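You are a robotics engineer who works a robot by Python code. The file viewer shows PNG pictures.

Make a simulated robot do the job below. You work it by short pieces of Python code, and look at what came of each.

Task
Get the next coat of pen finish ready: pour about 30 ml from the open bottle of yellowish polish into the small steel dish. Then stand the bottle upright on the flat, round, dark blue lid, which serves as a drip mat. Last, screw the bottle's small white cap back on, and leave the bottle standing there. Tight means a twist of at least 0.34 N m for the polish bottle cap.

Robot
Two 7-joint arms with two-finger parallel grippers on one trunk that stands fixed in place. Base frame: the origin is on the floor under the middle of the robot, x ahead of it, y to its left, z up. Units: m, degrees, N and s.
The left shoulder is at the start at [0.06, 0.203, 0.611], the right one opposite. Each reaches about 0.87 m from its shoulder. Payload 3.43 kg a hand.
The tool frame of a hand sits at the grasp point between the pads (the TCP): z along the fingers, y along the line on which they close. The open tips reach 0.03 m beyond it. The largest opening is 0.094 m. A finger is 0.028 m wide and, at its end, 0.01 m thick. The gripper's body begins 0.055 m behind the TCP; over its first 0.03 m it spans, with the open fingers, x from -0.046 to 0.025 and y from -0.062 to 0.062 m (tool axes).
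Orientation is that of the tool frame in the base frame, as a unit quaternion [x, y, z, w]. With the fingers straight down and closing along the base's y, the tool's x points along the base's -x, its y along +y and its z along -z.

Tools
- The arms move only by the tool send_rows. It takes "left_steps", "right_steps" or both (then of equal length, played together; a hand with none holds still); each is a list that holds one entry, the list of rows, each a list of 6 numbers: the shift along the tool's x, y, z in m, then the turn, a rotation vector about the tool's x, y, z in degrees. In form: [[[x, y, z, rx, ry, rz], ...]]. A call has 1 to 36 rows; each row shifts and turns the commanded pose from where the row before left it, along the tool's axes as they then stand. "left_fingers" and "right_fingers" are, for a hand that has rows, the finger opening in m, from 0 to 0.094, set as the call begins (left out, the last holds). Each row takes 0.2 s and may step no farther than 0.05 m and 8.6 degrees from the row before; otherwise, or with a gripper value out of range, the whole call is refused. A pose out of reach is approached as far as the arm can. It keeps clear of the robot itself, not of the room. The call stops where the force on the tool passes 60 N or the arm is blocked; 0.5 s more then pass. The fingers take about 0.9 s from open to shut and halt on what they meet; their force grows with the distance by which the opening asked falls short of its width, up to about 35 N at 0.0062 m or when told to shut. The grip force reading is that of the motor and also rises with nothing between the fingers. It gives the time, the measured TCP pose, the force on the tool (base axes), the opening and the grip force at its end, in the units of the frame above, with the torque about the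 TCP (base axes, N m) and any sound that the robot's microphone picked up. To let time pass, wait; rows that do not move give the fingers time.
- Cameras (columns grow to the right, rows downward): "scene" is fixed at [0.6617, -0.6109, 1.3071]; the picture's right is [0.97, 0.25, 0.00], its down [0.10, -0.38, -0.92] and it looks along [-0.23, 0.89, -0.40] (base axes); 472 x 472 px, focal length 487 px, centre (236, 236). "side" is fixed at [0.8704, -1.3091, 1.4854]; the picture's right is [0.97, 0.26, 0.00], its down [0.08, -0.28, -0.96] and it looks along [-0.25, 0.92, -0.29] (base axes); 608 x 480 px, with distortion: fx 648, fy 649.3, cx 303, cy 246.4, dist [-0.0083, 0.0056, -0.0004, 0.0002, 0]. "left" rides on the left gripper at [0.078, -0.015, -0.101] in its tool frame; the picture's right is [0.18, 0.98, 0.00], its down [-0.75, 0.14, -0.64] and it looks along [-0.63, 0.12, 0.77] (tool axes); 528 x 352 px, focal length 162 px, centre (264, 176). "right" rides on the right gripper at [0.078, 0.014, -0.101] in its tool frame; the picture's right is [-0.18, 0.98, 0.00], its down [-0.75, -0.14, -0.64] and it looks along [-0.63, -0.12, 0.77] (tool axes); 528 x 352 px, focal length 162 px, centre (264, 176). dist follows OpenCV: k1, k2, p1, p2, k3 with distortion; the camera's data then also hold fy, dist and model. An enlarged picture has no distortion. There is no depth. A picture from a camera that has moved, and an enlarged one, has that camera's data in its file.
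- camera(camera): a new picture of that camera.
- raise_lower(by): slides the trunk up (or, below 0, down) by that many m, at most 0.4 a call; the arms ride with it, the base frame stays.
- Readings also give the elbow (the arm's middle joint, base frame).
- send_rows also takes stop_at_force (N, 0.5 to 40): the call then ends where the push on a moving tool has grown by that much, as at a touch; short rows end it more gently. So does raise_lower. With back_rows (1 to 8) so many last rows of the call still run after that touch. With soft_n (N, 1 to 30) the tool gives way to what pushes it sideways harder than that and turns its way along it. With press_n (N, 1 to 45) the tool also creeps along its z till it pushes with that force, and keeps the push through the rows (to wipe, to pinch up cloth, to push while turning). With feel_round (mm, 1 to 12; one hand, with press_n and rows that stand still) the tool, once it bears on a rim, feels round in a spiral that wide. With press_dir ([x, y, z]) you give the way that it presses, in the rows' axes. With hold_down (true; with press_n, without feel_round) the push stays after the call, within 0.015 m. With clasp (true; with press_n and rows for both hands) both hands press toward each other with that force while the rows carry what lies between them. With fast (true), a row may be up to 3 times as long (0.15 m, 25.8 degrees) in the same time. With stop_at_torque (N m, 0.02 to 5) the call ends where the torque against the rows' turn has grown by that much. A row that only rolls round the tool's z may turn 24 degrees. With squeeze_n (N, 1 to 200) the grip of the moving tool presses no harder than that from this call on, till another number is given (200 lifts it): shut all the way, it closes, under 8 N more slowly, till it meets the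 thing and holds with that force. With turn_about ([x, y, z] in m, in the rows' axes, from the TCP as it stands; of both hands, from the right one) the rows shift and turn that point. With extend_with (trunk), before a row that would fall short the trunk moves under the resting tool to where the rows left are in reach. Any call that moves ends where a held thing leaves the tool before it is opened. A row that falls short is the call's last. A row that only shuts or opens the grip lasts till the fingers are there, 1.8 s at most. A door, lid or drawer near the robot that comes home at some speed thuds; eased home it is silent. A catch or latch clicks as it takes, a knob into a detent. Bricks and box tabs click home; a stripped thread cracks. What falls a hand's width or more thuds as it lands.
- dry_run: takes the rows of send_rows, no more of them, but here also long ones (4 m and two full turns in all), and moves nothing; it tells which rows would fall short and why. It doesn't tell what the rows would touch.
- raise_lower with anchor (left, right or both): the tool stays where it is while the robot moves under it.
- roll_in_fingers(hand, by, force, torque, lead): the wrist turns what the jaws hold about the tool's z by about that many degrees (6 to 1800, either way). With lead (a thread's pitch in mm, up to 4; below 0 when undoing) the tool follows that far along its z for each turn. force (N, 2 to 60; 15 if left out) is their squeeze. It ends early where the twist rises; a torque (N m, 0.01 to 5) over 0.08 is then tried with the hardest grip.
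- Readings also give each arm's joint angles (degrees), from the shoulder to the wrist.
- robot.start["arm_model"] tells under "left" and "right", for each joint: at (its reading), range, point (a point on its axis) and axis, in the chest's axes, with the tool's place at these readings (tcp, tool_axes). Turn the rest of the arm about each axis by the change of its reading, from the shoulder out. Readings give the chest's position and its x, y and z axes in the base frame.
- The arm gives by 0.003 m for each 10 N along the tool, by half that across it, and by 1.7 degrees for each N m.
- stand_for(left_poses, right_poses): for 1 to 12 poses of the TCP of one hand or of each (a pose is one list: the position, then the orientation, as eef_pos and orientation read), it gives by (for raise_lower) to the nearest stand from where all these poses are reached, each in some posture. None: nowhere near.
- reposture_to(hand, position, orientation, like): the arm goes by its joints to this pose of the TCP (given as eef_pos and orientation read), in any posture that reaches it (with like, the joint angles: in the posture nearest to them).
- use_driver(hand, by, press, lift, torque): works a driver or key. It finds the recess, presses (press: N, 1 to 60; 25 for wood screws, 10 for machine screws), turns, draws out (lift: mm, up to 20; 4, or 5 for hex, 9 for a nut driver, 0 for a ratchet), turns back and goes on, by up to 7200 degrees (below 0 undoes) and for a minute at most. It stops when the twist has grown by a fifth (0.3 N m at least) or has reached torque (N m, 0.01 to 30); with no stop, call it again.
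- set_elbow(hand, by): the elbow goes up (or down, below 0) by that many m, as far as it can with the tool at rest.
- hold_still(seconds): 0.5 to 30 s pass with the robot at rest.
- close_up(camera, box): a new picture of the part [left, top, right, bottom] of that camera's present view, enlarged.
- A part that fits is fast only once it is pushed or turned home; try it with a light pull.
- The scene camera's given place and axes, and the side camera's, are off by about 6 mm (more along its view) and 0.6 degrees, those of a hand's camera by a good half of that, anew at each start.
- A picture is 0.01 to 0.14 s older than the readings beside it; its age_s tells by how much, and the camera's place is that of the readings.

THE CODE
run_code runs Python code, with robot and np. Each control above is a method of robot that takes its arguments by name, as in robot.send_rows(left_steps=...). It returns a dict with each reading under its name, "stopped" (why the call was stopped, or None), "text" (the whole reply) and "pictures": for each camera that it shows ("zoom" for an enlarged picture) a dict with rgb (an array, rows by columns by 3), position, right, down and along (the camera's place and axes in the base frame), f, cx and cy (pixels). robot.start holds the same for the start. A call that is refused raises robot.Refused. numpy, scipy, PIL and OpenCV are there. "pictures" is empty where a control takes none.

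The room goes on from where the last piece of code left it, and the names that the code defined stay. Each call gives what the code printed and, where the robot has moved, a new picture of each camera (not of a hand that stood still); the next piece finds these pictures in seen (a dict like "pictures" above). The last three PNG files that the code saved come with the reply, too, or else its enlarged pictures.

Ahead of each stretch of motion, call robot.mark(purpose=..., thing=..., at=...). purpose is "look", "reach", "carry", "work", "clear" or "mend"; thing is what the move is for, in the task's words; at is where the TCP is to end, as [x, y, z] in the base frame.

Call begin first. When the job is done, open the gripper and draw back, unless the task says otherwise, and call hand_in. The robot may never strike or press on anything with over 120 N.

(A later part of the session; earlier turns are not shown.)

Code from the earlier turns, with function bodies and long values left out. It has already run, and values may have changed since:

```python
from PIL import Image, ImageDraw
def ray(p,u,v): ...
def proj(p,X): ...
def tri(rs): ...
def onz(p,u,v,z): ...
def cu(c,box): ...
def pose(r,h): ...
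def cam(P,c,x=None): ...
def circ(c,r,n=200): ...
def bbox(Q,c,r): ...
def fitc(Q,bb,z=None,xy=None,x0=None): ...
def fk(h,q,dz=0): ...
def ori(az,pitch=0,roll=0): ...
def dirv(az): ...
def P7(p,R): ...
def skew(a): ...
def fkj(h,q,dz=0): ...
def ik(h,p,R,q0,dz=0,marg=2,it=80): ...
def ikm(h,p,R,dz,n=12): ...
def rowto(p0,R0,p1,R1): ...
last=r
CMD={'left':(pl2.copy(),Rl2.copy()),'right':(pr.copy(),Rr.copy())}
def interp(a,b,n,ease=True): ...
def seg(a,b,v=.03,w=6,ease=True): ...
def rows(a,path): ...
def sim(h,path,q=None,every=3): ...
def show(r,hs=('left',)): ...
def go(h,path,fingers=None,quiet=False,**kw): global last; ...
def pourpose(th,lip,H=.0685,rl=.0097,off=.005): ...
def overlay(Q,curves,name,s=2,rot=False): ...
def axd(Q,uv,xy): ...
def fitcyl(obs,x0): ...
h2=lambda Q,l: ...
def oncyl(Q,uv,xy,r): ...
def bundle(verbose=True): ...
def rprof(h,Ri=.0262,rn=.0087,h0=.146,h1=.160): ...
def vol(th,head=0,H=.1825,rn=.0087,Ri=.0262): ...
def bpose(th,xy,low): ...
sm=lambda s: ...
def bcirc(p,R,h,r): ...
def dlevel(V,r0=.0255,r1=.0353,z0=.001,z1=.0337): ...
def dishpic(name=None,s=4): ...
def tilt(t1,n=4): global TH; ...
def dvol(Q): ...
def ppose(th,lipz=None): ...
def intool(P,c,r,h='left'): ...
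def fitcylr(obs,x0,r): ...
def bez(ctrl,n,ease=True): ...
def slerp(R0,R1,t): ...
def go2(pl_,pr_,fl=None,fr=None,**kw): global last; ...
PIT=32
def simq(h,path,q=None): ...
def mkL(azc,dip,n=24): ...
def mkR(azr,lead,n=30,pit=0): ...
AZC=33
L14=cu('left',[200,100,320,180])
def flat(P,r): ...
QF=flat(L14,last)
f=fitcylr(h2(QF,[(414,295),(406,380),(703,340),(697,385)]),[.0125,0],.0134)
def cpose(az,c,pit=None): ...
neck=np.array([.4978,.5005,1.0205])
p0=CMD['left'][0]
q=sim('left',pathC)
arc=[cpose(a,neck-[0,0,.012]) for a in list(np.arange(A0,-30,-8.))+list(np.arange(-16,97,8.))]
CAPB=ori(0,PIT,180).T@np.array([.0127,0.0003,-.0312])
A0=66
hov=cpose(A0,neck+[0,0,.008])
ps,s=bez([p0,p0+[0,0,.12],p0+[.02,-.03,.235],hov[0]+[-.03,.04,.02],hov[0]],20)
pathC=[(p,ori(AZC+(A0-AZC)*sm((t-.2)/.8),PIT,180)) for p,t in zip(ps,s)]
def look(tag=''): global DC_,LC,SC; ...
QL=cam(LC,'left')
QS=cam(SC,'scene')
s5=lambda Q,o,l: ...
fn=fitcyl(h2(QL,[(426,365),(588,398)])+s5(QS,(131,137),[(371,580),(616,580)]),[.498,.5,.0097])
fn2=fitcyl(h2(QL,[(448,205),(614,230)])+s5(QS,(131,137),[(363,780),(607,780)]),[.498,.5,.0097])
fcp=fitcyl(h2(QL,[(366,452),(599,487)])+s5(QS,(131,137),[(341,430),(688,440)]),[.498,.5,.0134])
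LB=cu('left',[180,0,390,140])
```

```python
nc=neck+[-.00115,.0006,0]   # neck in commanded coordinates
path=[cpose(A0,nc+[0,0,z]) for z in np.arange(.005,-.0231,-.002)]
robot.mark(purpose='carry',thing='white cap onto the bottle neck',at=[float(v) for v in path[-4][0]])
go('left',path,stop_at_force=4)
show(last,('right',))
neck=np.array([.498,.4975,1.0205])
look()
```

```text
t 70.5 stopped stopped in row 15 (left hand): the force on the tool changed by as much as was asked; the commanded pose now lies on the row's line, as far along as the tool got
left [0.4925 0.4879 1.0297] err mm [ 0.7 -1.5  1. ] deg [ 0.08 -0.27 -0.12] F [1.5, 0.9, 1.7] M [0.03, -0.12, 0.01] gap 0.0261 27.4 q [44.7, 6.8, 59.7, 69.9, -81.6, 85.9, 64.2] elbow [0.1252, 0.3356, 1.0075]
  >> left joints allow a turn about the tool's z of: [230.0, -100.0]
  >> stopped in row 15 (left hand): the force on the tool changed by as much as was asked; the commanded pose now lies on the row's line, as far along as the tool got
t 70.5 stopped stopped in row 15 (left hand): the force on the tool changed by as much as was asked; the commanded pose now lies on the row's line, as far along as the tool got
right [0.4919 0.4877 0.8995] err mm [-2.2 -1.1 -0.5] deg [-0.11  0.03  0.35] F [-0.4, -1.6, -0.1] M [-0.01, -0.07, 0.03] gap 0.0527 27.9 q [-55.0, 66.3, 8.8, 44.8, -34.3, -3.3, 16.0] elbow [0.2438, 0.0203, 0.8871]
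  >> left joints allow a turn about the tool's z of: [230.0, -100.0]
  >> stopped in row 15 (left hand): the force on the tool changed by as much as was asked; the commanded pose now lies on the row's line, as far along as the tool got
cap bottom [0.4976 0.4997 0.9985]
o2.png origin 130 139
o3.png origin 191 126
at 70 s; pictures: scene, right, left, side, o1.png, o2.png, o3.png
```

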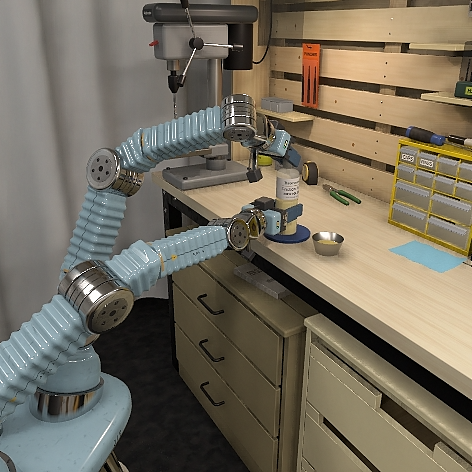

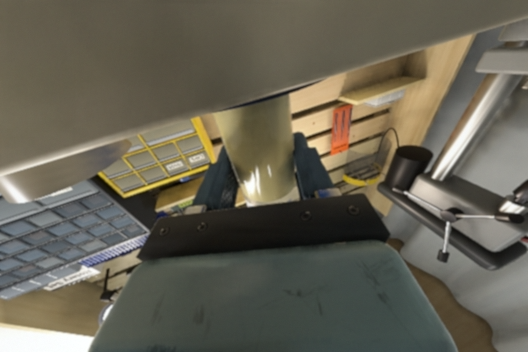

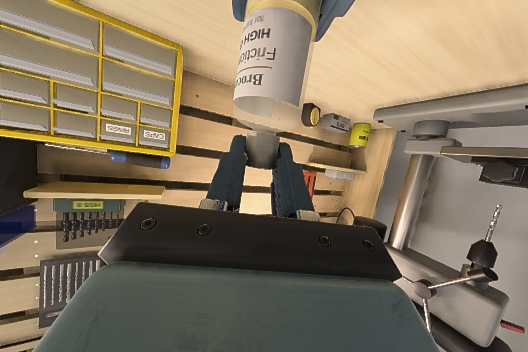

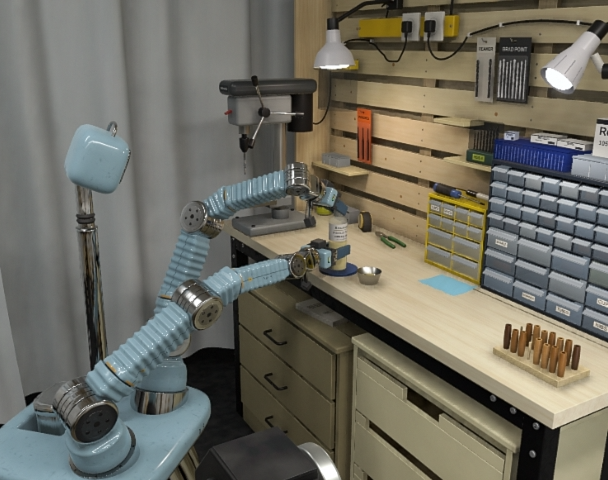

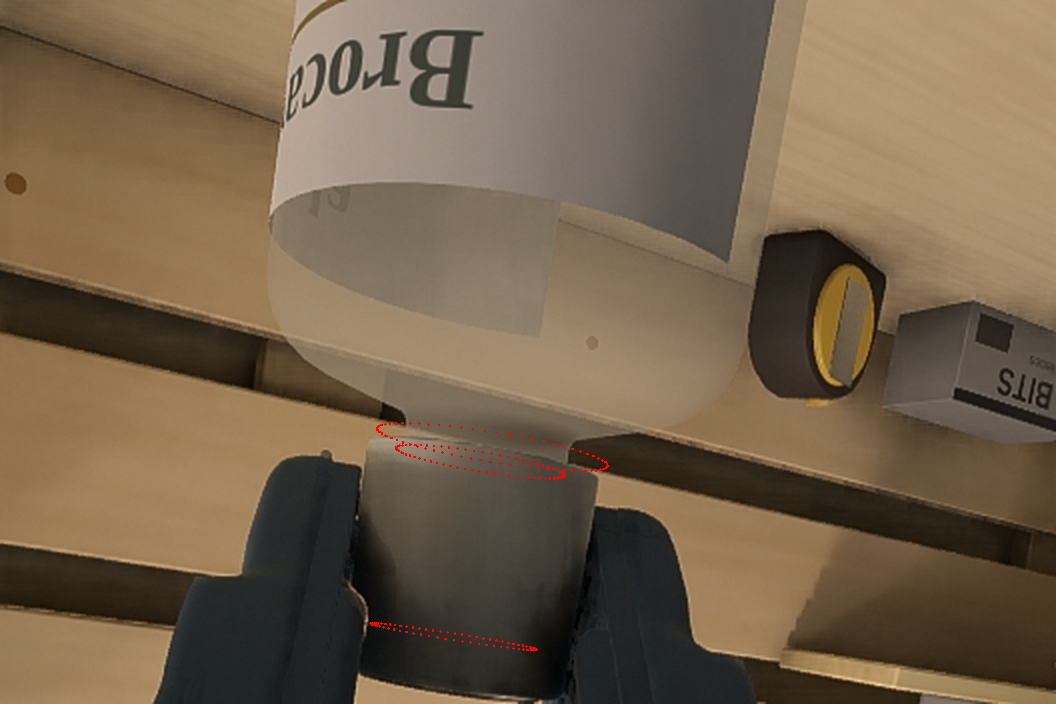

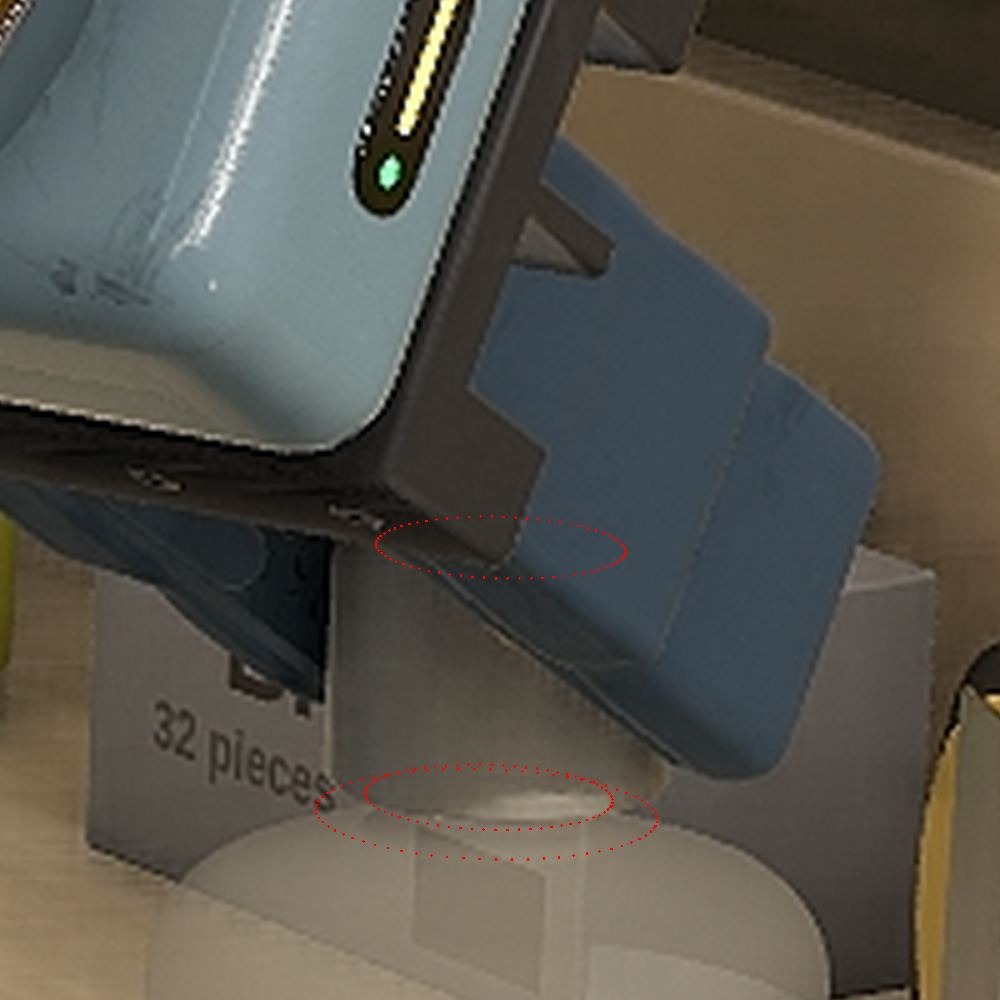

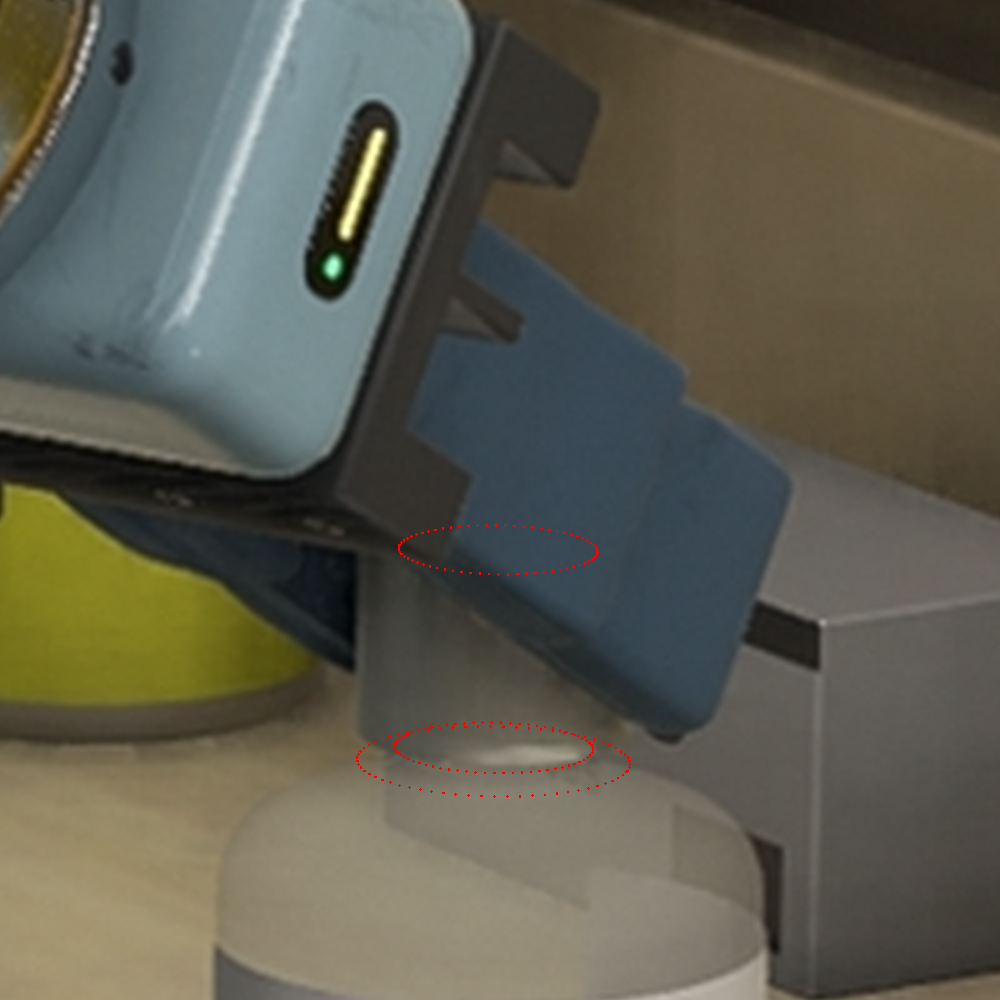

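```python
DOWN=[float(v) for v in ori(0,PIT,180).T@np.array([0,0,-1.])]
zc=.9985;AC=A0
CMD['left']=cpose(AC,np.r_[nc[:2],zc])
def arc(a0,a1,step,z0,z1=None):
    n=int(np.ceil(abs(a1-a0)/step));z1=z0 if z1 is None else z1
    return [cpose(a0+(a1-a0)*t,np.r_[nc[:2],z0+(z1-z0)*t]) for t in np.linspace(0,1,n+1)[1:]]
def state():
    p,R=pose(last,'left');c=p+R@CAPB;az=np.degrees(np.arctan2(R[1,2],R[0,2]))
    F=np.array(last['left_wrist_force']);M=np.array(last['left_moment'])+np.cross(p-c,F)
    p2,R2=pose(last,'right');F2=np.array(last['right_wrist_force']);M2=np.array(last['right_moment'])+np.cross(p2-c,F2)
    print('az',round(az,1),'cap',c,'twist L',round(M[2],3),'R',round(M2[2],3),'FR',F2,'right',p2)
    return az,c
robot.mark(purpose='work',thing='screw the white cap on',at=[float(v) for v in cpose(-20,np.r_[nc[:2],zc])[0]])
go('left',arc(AC,-20,5,zc),press_n=5,press_dir=DOWN,stop_at_torque=.25)
az,c=state();look()
```

```text
t 74.5 stopped None
left [0.484  0.5038 1.0318] err mm [-0.6 -1.4  2.1] deg [-0.03 -0.27  0.27] F [1.2, -2.3, 5.3] M [-0.11, -0.16, 0.02] gap 0.0261 27.9 q [40.7, 4.2, 6.2, 52.5, 32.3, 79.1, -58.3] elbow [0.1087, 0.3578, 1.0016]
  >> left joints allow a turn about the tool's z of: [110.0, -230.0]
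az -19.7 cap [0.4962 0.4998 1.0007] twist L 0.043 R -0.084 FR [-1.5  2.8  0.4] right [0.4902 0.4885 0.9004]
cap bottom [0.4962 0.4998 1.0007]
o2.png origin 130 139
o3.png origin 191 126
at 75 s; pictures: scene, right, left, side, o1.png, o2.png, o3.png
```

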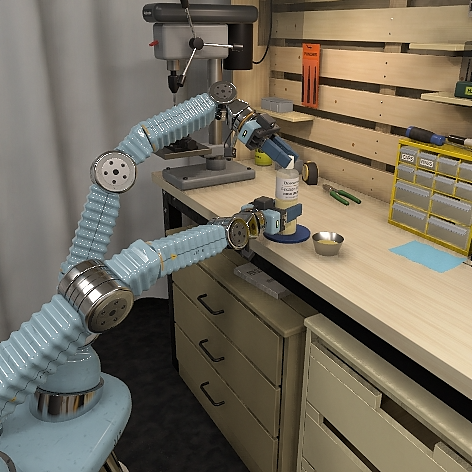

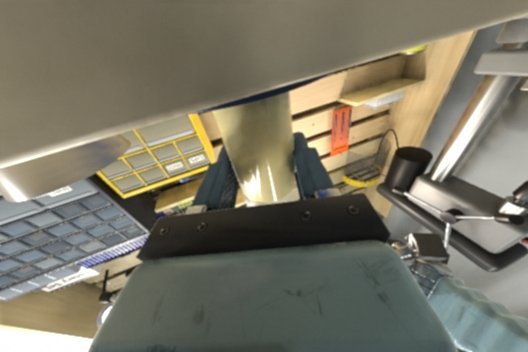

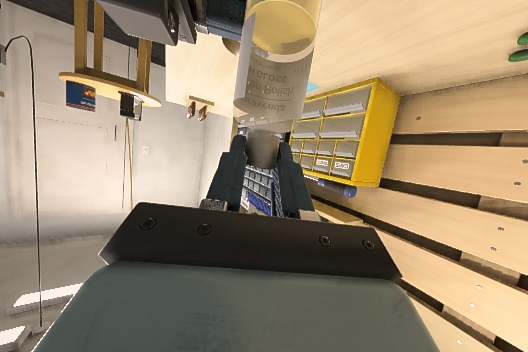

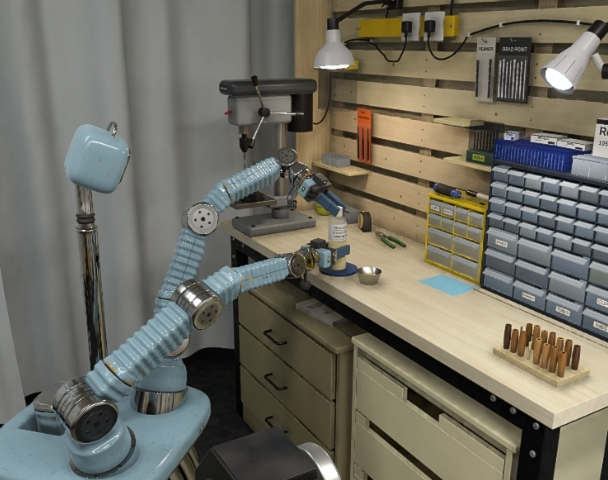

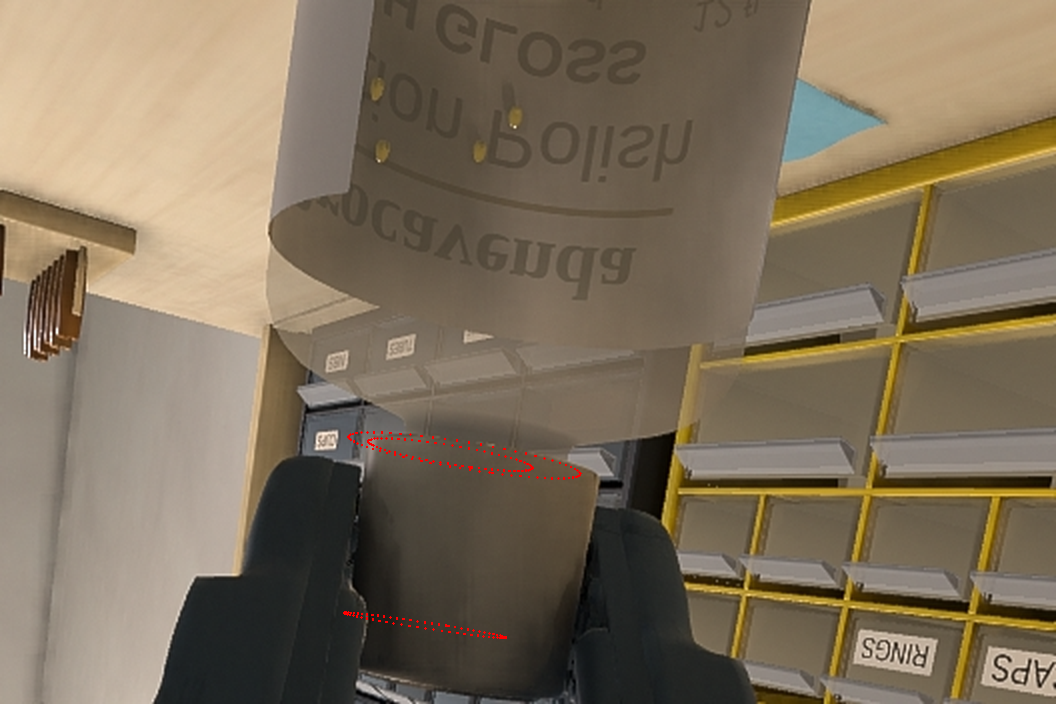

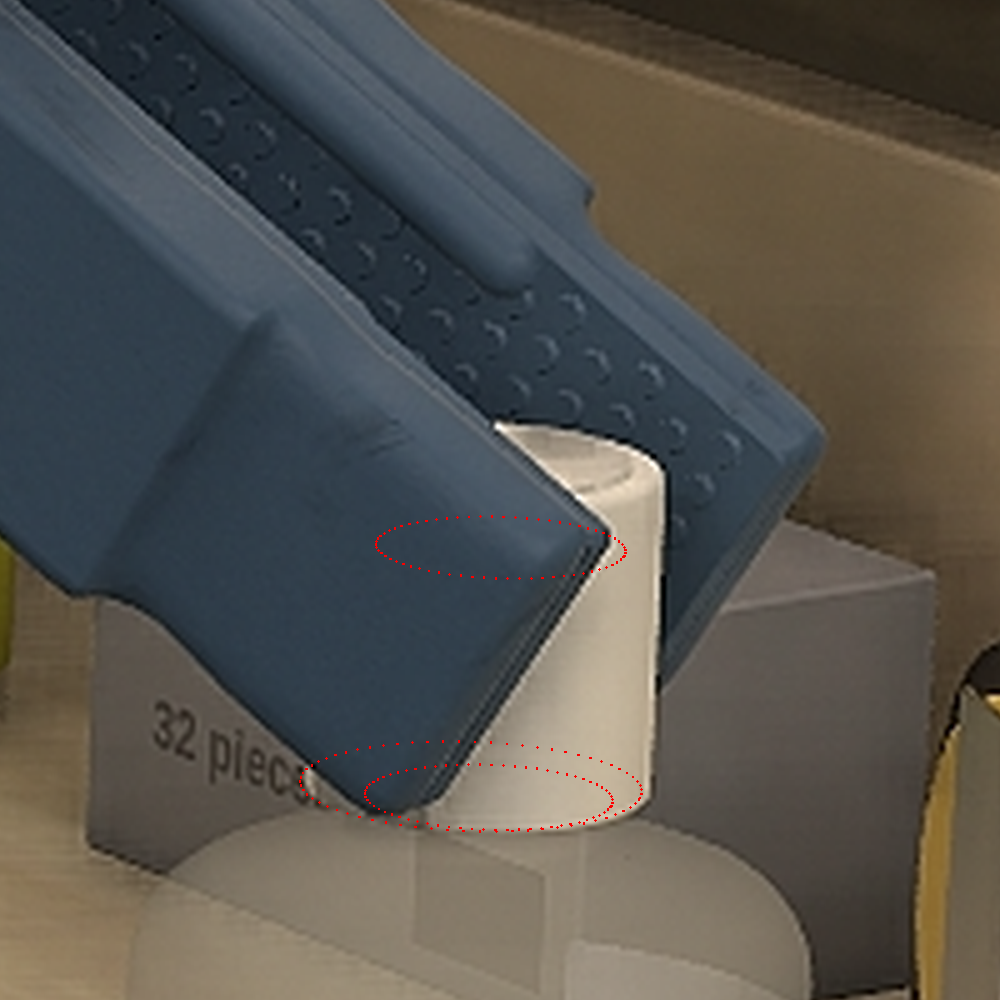

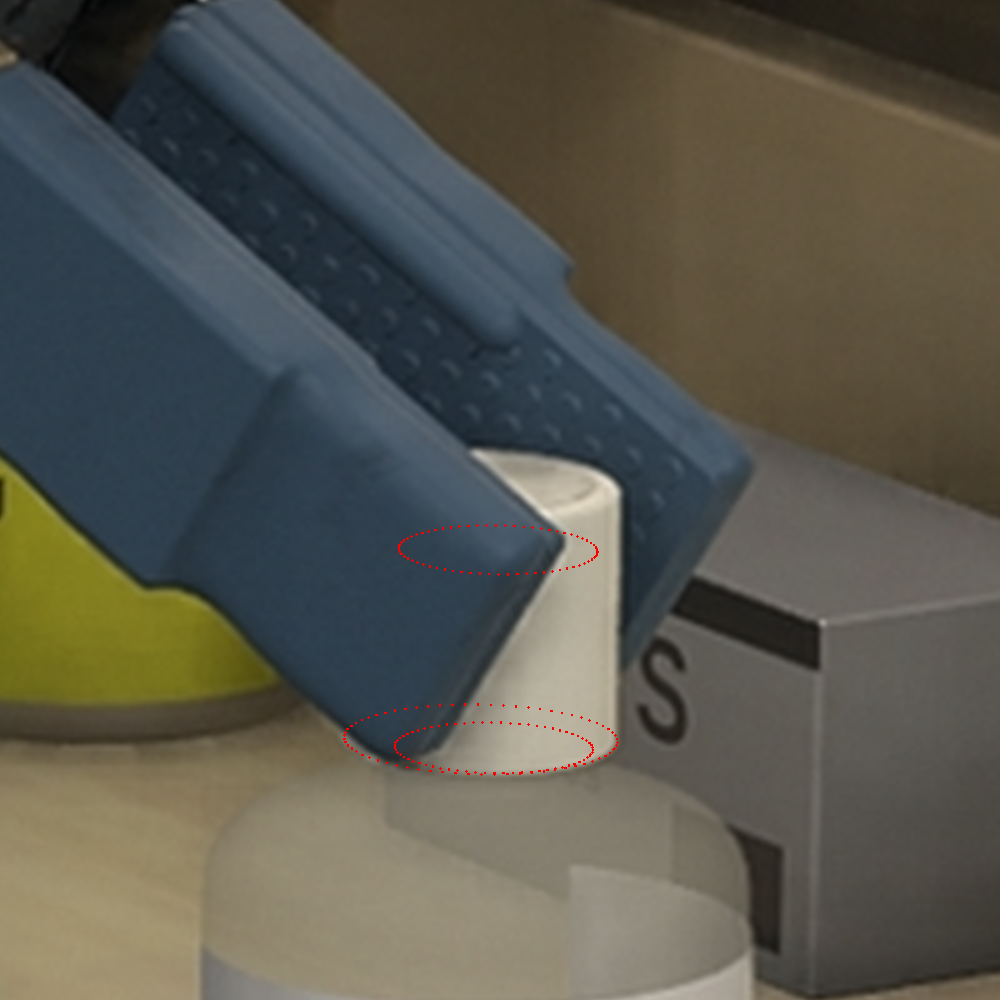

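```python
def cen(az):
    w=np.clip((66-az)/86,0,1);return nc[:2]+np.array([.0002,.0001])+w*np.array([.0004,-.0011])
def arc(a0,a1,step,z0,z1=None,ease=False):
    n=int(np.ceil(abs(a1-a0)/step));z1=z0 if z1 is None else z1;s=np.linspace(0,1,n+1)[1:]
    return [cpose(a0+(a1-a0)*t,np.r_[cen(a0+(a1-a0)*t),z0+(z1-z0)*t]) for t in s]
def regrip(a0,a1,lift=.001,sq=30):
    global zc
    robot.mark(purpose='reach',thing='white cap, for the next stroke',at=[float(v) for v in cpose(a1,np.r_[nc[:2],zc])[0]])
    go('left',[CMD['left']]+arc(a0,a1,8.4,zc,zc+lift),fingers=.040);zc+=lift
    state()
regrip(-20,80)
look()
```

```text
t 79.0 stopped None
left [0.4935 0.4891 1.0284] err mm [-1.4  0.5 -2.3] deg [-0.23 -0.14  0.08] F [0.6, 0.9, -0.9] M [0.0, -0.01, 0.01] gap 0.04 0.0 q [28.5, 16.9, 53.6, 60.0, -96.3, 103.4, 69.9] elbow [0.1807, 0.3424, 0.9879]
  >> left joints allow a turn about the tool's z of: [240.0, -100.0]
az 80.0 cap [0.4955 0.5015 0.9972] twist L 0.016 R -0.001 FR [-0.2 -0.4  0.2] right [0.4921 0.4875 0.9014]
cap bottom [0.4955 0.5015 0.9972]
o2.png origin 130 139
o3.png origin 191 126
at 79 s; pictures: scene, right, left, side, o1.png, o2.png, o3.png
```

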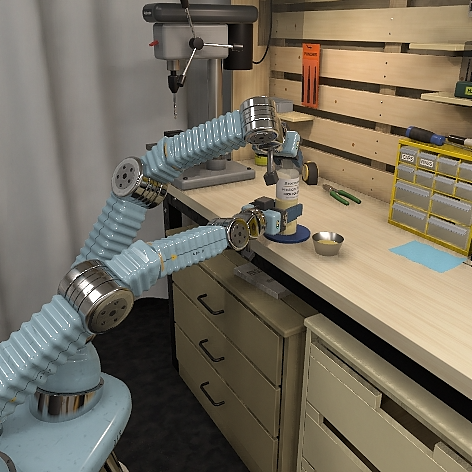

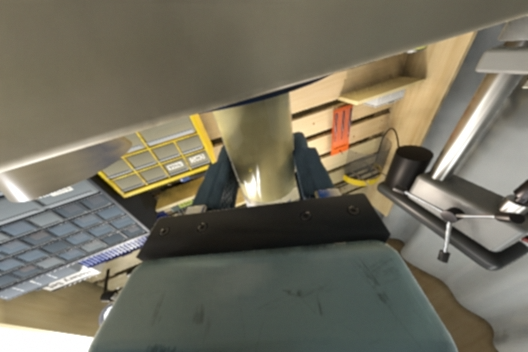

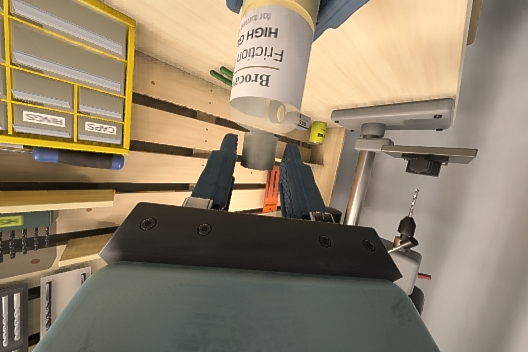

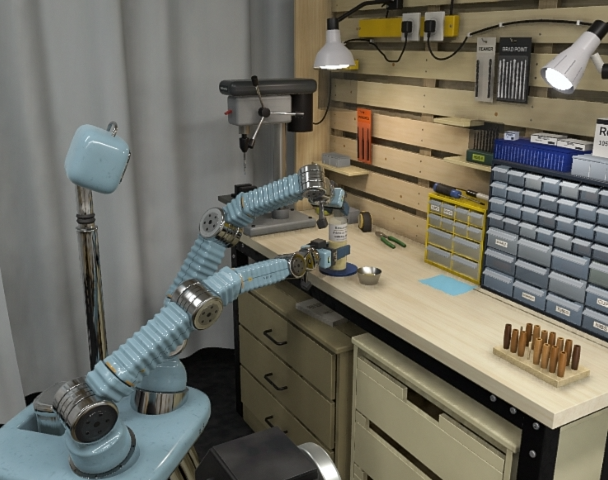

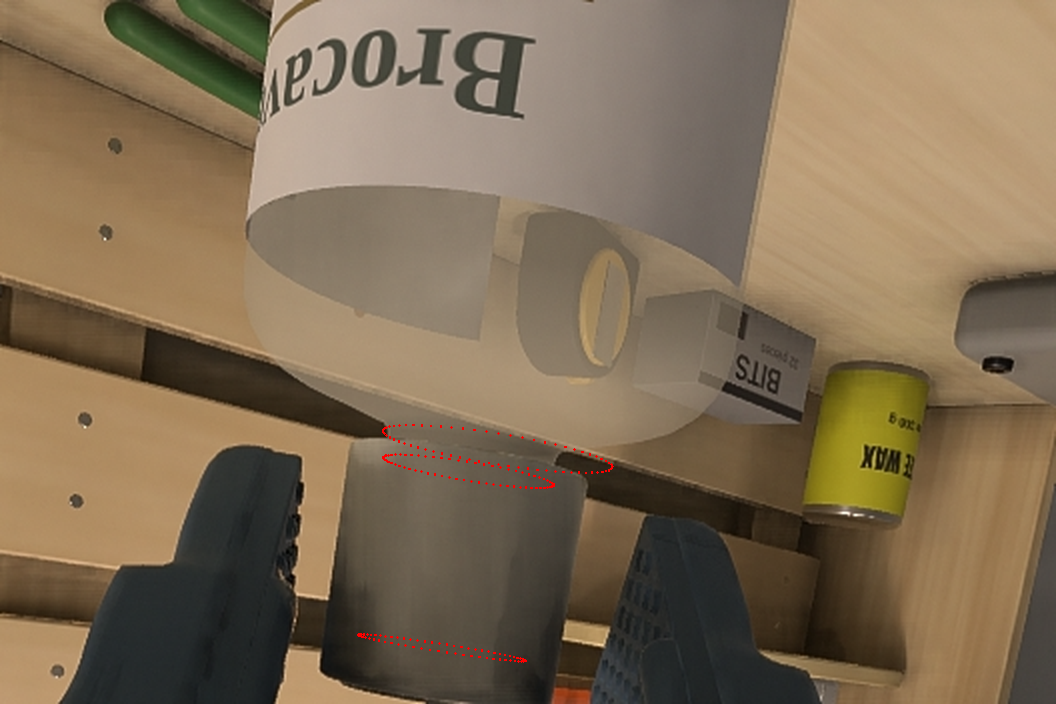

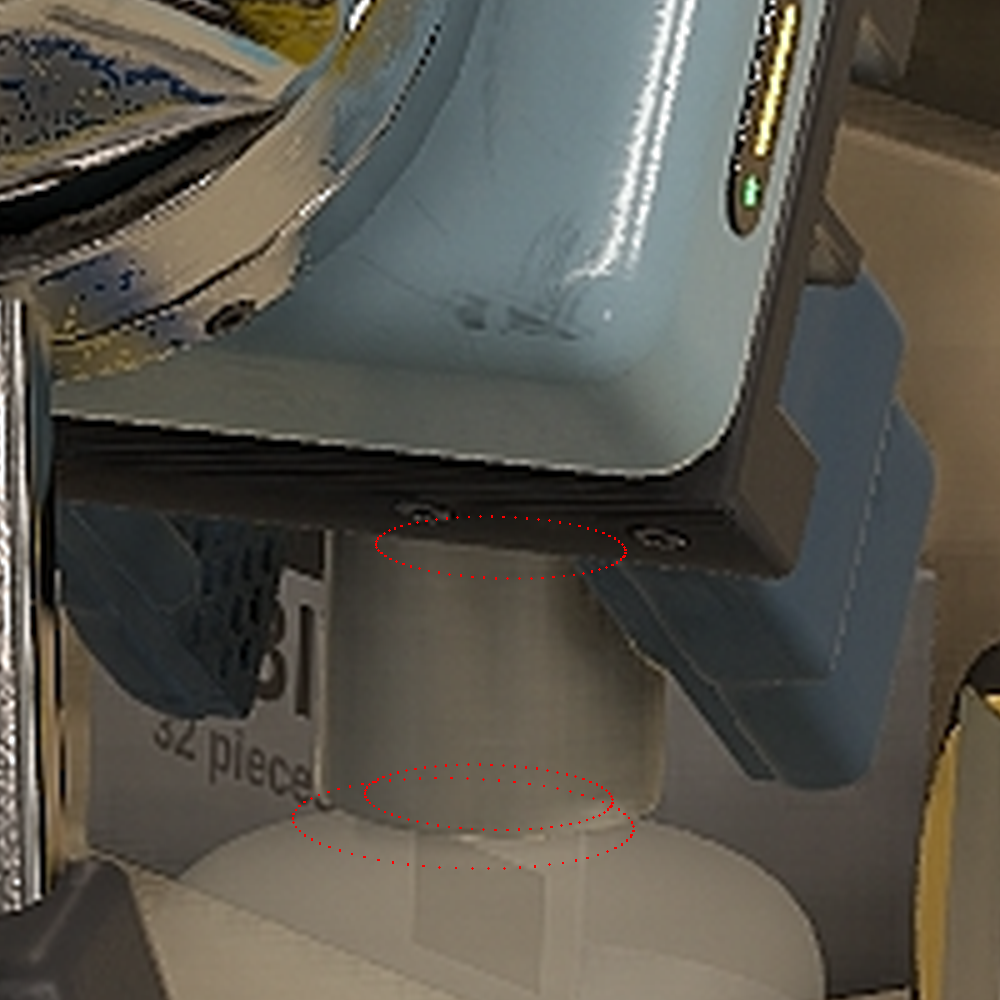

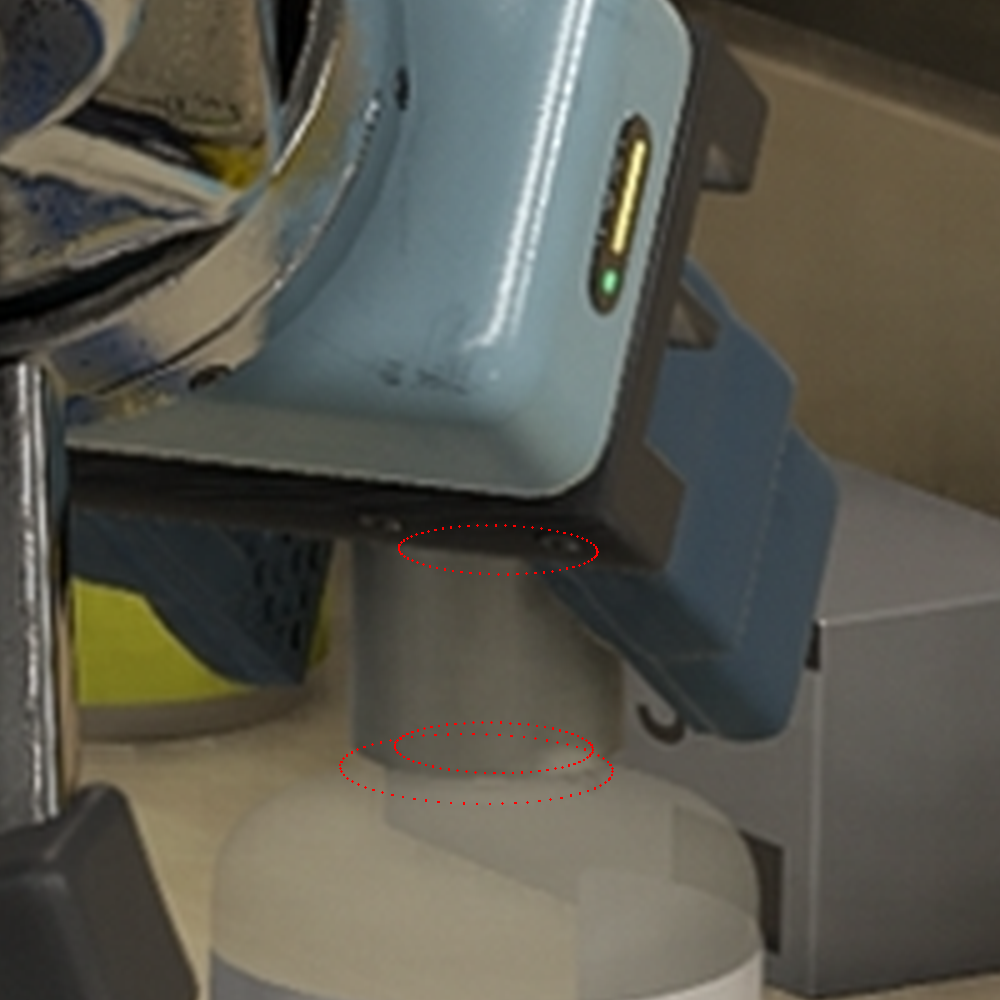

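```python
def cen(az):
    return nc[:2]+np.array([np.interp(az,[-20,50,80],[.0006,.0005,.0013]),np.interp(az,[-20,50,80],[-.001,-.0005,-.0012])])
def stroke(a0,a1,step=5,tq=.25,sq=30):
    robot.mark(purpose='work',thing='screw the white cap on',at=[float(v) for v in cpose(a1,np.r_[nc[:2],zc])[0]])
    go('left',[cpose(a0,np.r_[cen(a0),zc])]*2,fingers=0.,squeeze_n=sq);state()
    go('left',arc(a0,a1,step,zc),press_n=4,press_dir=DOWN,stop_at_torque=tq)
    return state()
az,c=stroke(80,-20)
look()
```

```text
t 80.0 stopped None
left [0.4947 0.486  1.0308] err mm [-1.3 -1.3  0.1] deg [ 0.16 -0.29  0.29] F [0.2, 1.6, 3.9] M [0.06, 0.1, -0.01] gap 0.0263 27.6 q [28.0, 17.0, 53.4, 60.0, -96.6, 103.5, 70.1] elbow [0.1786, 0.3427, 0.9852]
  >> left joints allow a turn about the tool's z of: [240.0, -100.0]
az 80.1 cap [0.4967 0.4987 0.9996] twist L -0.011 R -0.035 FR [-0.9 -1.  -0.4] right [0.492  0.4874 0.9014]
t 84.4 stopped None
left [0.4858 0.5042 1.0289] err mm [ 0.6  0.  -1.8] deg [ 0.09 -0.45  0.22] F [2.3, -1.3, 1.0] M [0.08, -0.01, 0.03] gap 0.0263 27.4 q [39.2, 4.1, 4.4, 52.9, 32.6, 78.8, -58.6] elbow [0.1074, 0.3538, 1.0009]
  >> left joints allow a turn about the tool's z of: [110.0, -230.0]
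az -19.6 cap [0.4981 0.5002 0.9978] twist L 0.037 R -0.058 FR [-3.2  1.4 -0.9] right [0.4911 0.4882 0.9   ]
cap bottom [0.4981 0.5002 0.9978]
o2.png origin 130 139
o3.png origin 191 126
at 84 s; pictures: scene, right, left, side, o1.png, o2.png, o3.png
```

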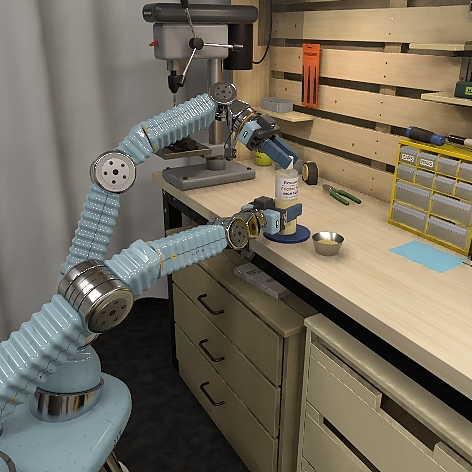

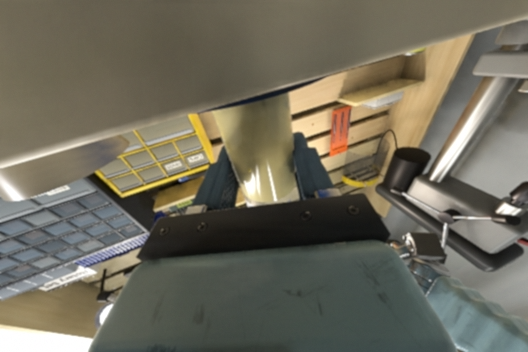

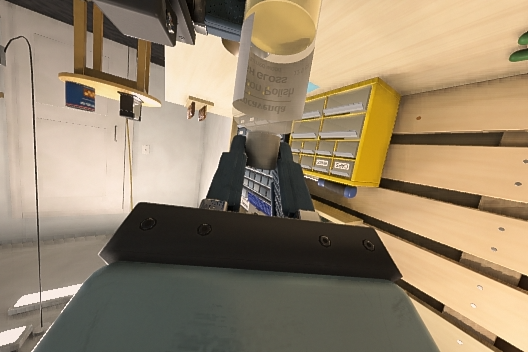

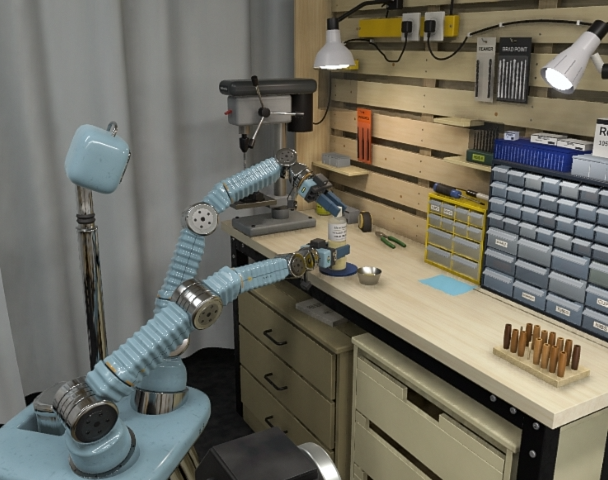

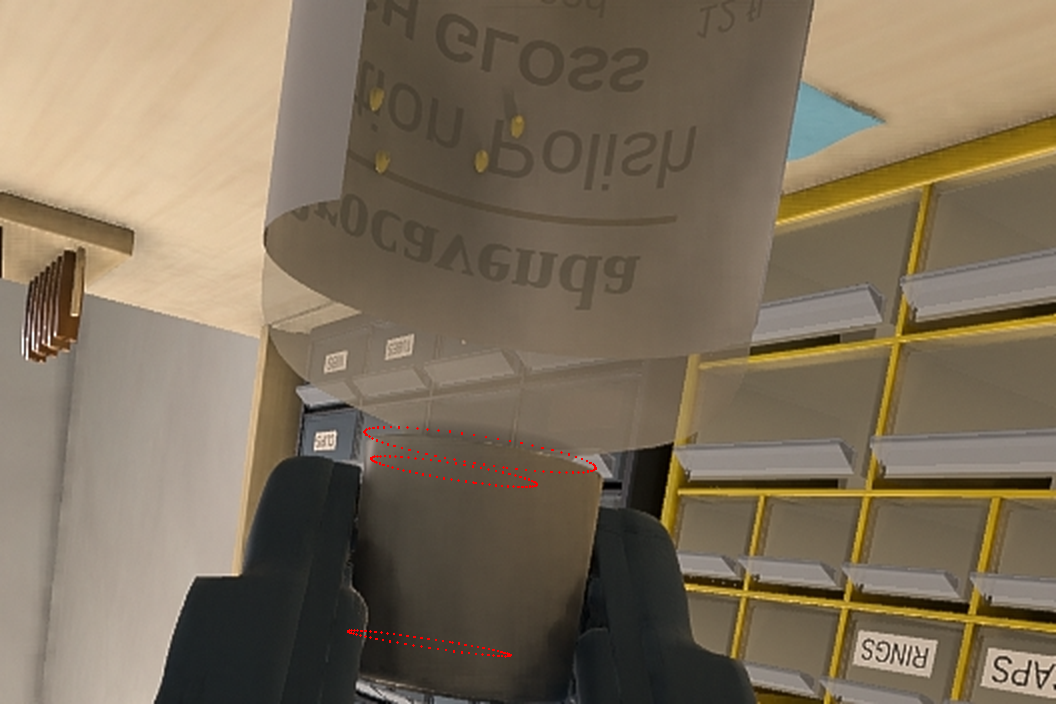

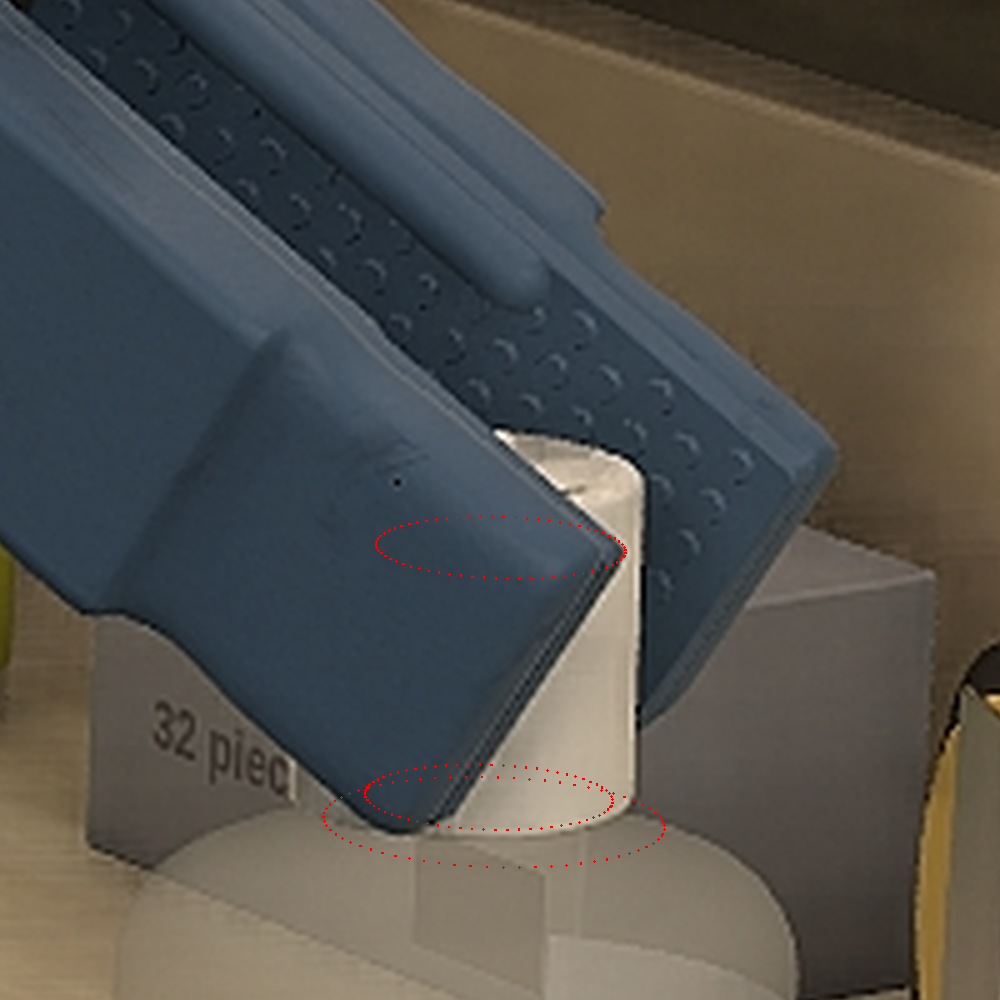

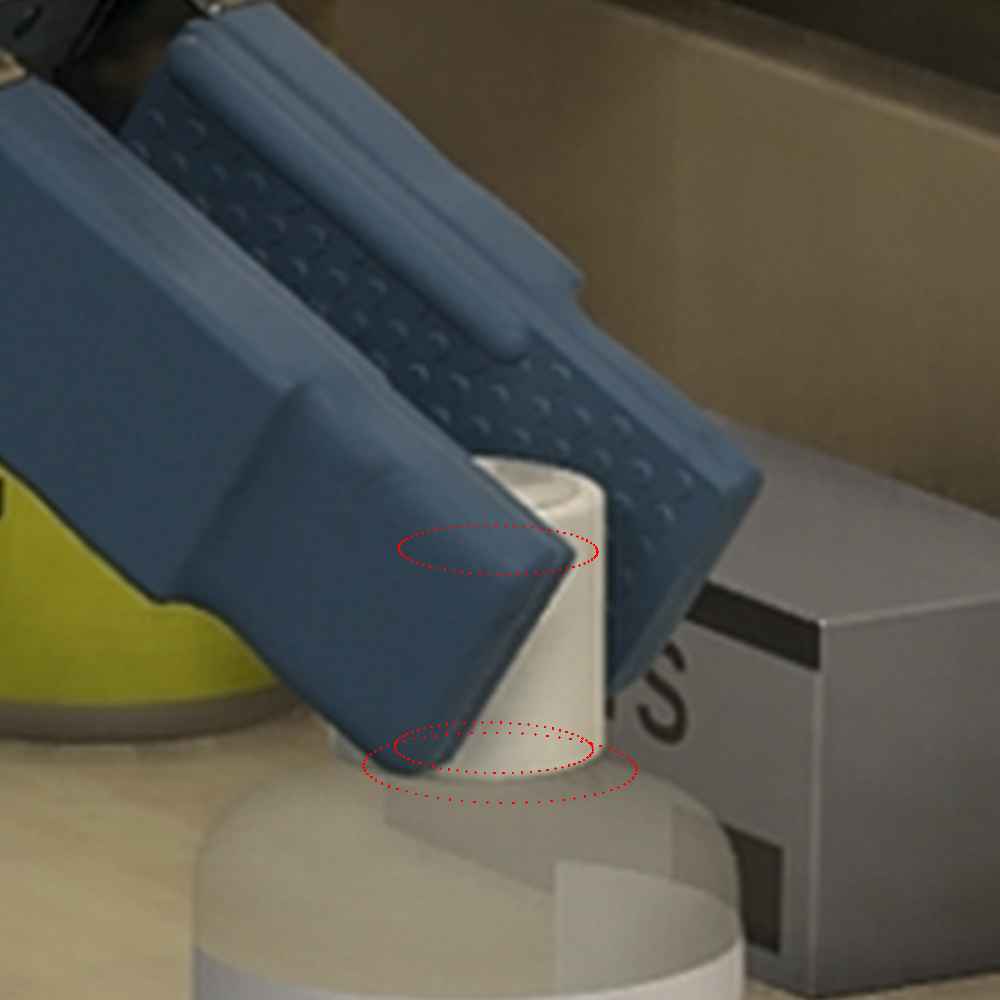

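```python
def cen(az):
    return nc[:2]+np.array([np.interp(az,[-20,30,80],[.003,.0023,.0013]),np.interp(az,[-20,30,80],[-.003,-.0015,-.0012])])
regrip(-20,80,lift=.0005)
az,c=stroke(80,-20,step=4,tq=.25)
look()
```

```text
t 87.8 stopped None
left [0.4957 0.4872 1.029 ] err mm [-0.3 -0.1 -2.2] deg [-0.11 -0.04  0.05] F [-0.4, -0.7, -0.3] M [0.02, 0.01, 0.0] gap 0.0402 0.1 q [27.3, 16.3, 51.5, 60.3, -95.1, 102.7, 70.1] elbow [0.177, 0.3411, 0.9876]
  >> left joints allow a turn about the tool's z of: [240.0, -100.0]
az 80.0 cap [0.4976 0.4997 0.9978] twist L -0.004 R 0.017 FR [ 0.4 -0.3  0.2] right [0.492  0.4859 0.9003]
t 88.9 stopped None
left [0.496  0.4868 1.0295] err mm [-0.  -0.5 -1.7] deg [-0.03  0.02  0.09] F [0.1, -0.1, 0.6] M [0.01, -0.04, -0.01] gap 0.026 27.3 q [26.9, 16.5, 51.3, 60.0, -95.3, 102.9, 69.9] elbow [0.1775, 0.3394, 0.9835]
  >> left joints allow a turn about the tool's z of: [240.0, -100.0]
az 80.1 cap [0.4979 0.4993 0.9983] twist L -0.009 R 0.076 FR [ 0.   0.7 -0.1] right [0.4918 0.486  0.9003]
t 93.1 stopped stopped in row 18 (left hand): the torque grew by the amount asked; the commanded pose is now the measured one
left [0.4855 0.4956 1.0285] err mm [-2.1 -6.6 -2.7] deg [ 0.12 -0.05 32.8 ] F [-1.3, -0.2, -0.4] M [0.02, 0.06, -0.23] gap 0.026 27.5 q [37.3, -9.4, 15.1, 75.2, 0.1, 48.8, -19.5] elbow [0.0508, 0.2986, 1.0267]
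  >> left joints allow a turn about the tool's z of: [160.0, -200.0]
  >> stopped in row 18 (left hand): the torque grew by the amount asked; the commanded pose is now the measured one
az 12.9 cap [0.4978 0.4988 0.9973] twist L -0.232 R 0.216 FR [ 0.6  0.3 -0.2] right [0.4927 0.4868 0.9   ]
cap bottom [0.4978 0.4988 0.9973]
o2.png origin 130 139
o3.png origin 191 126
at 93 s; pictures: scene, right, left, side, o1.png, o2.png, o3.png
```

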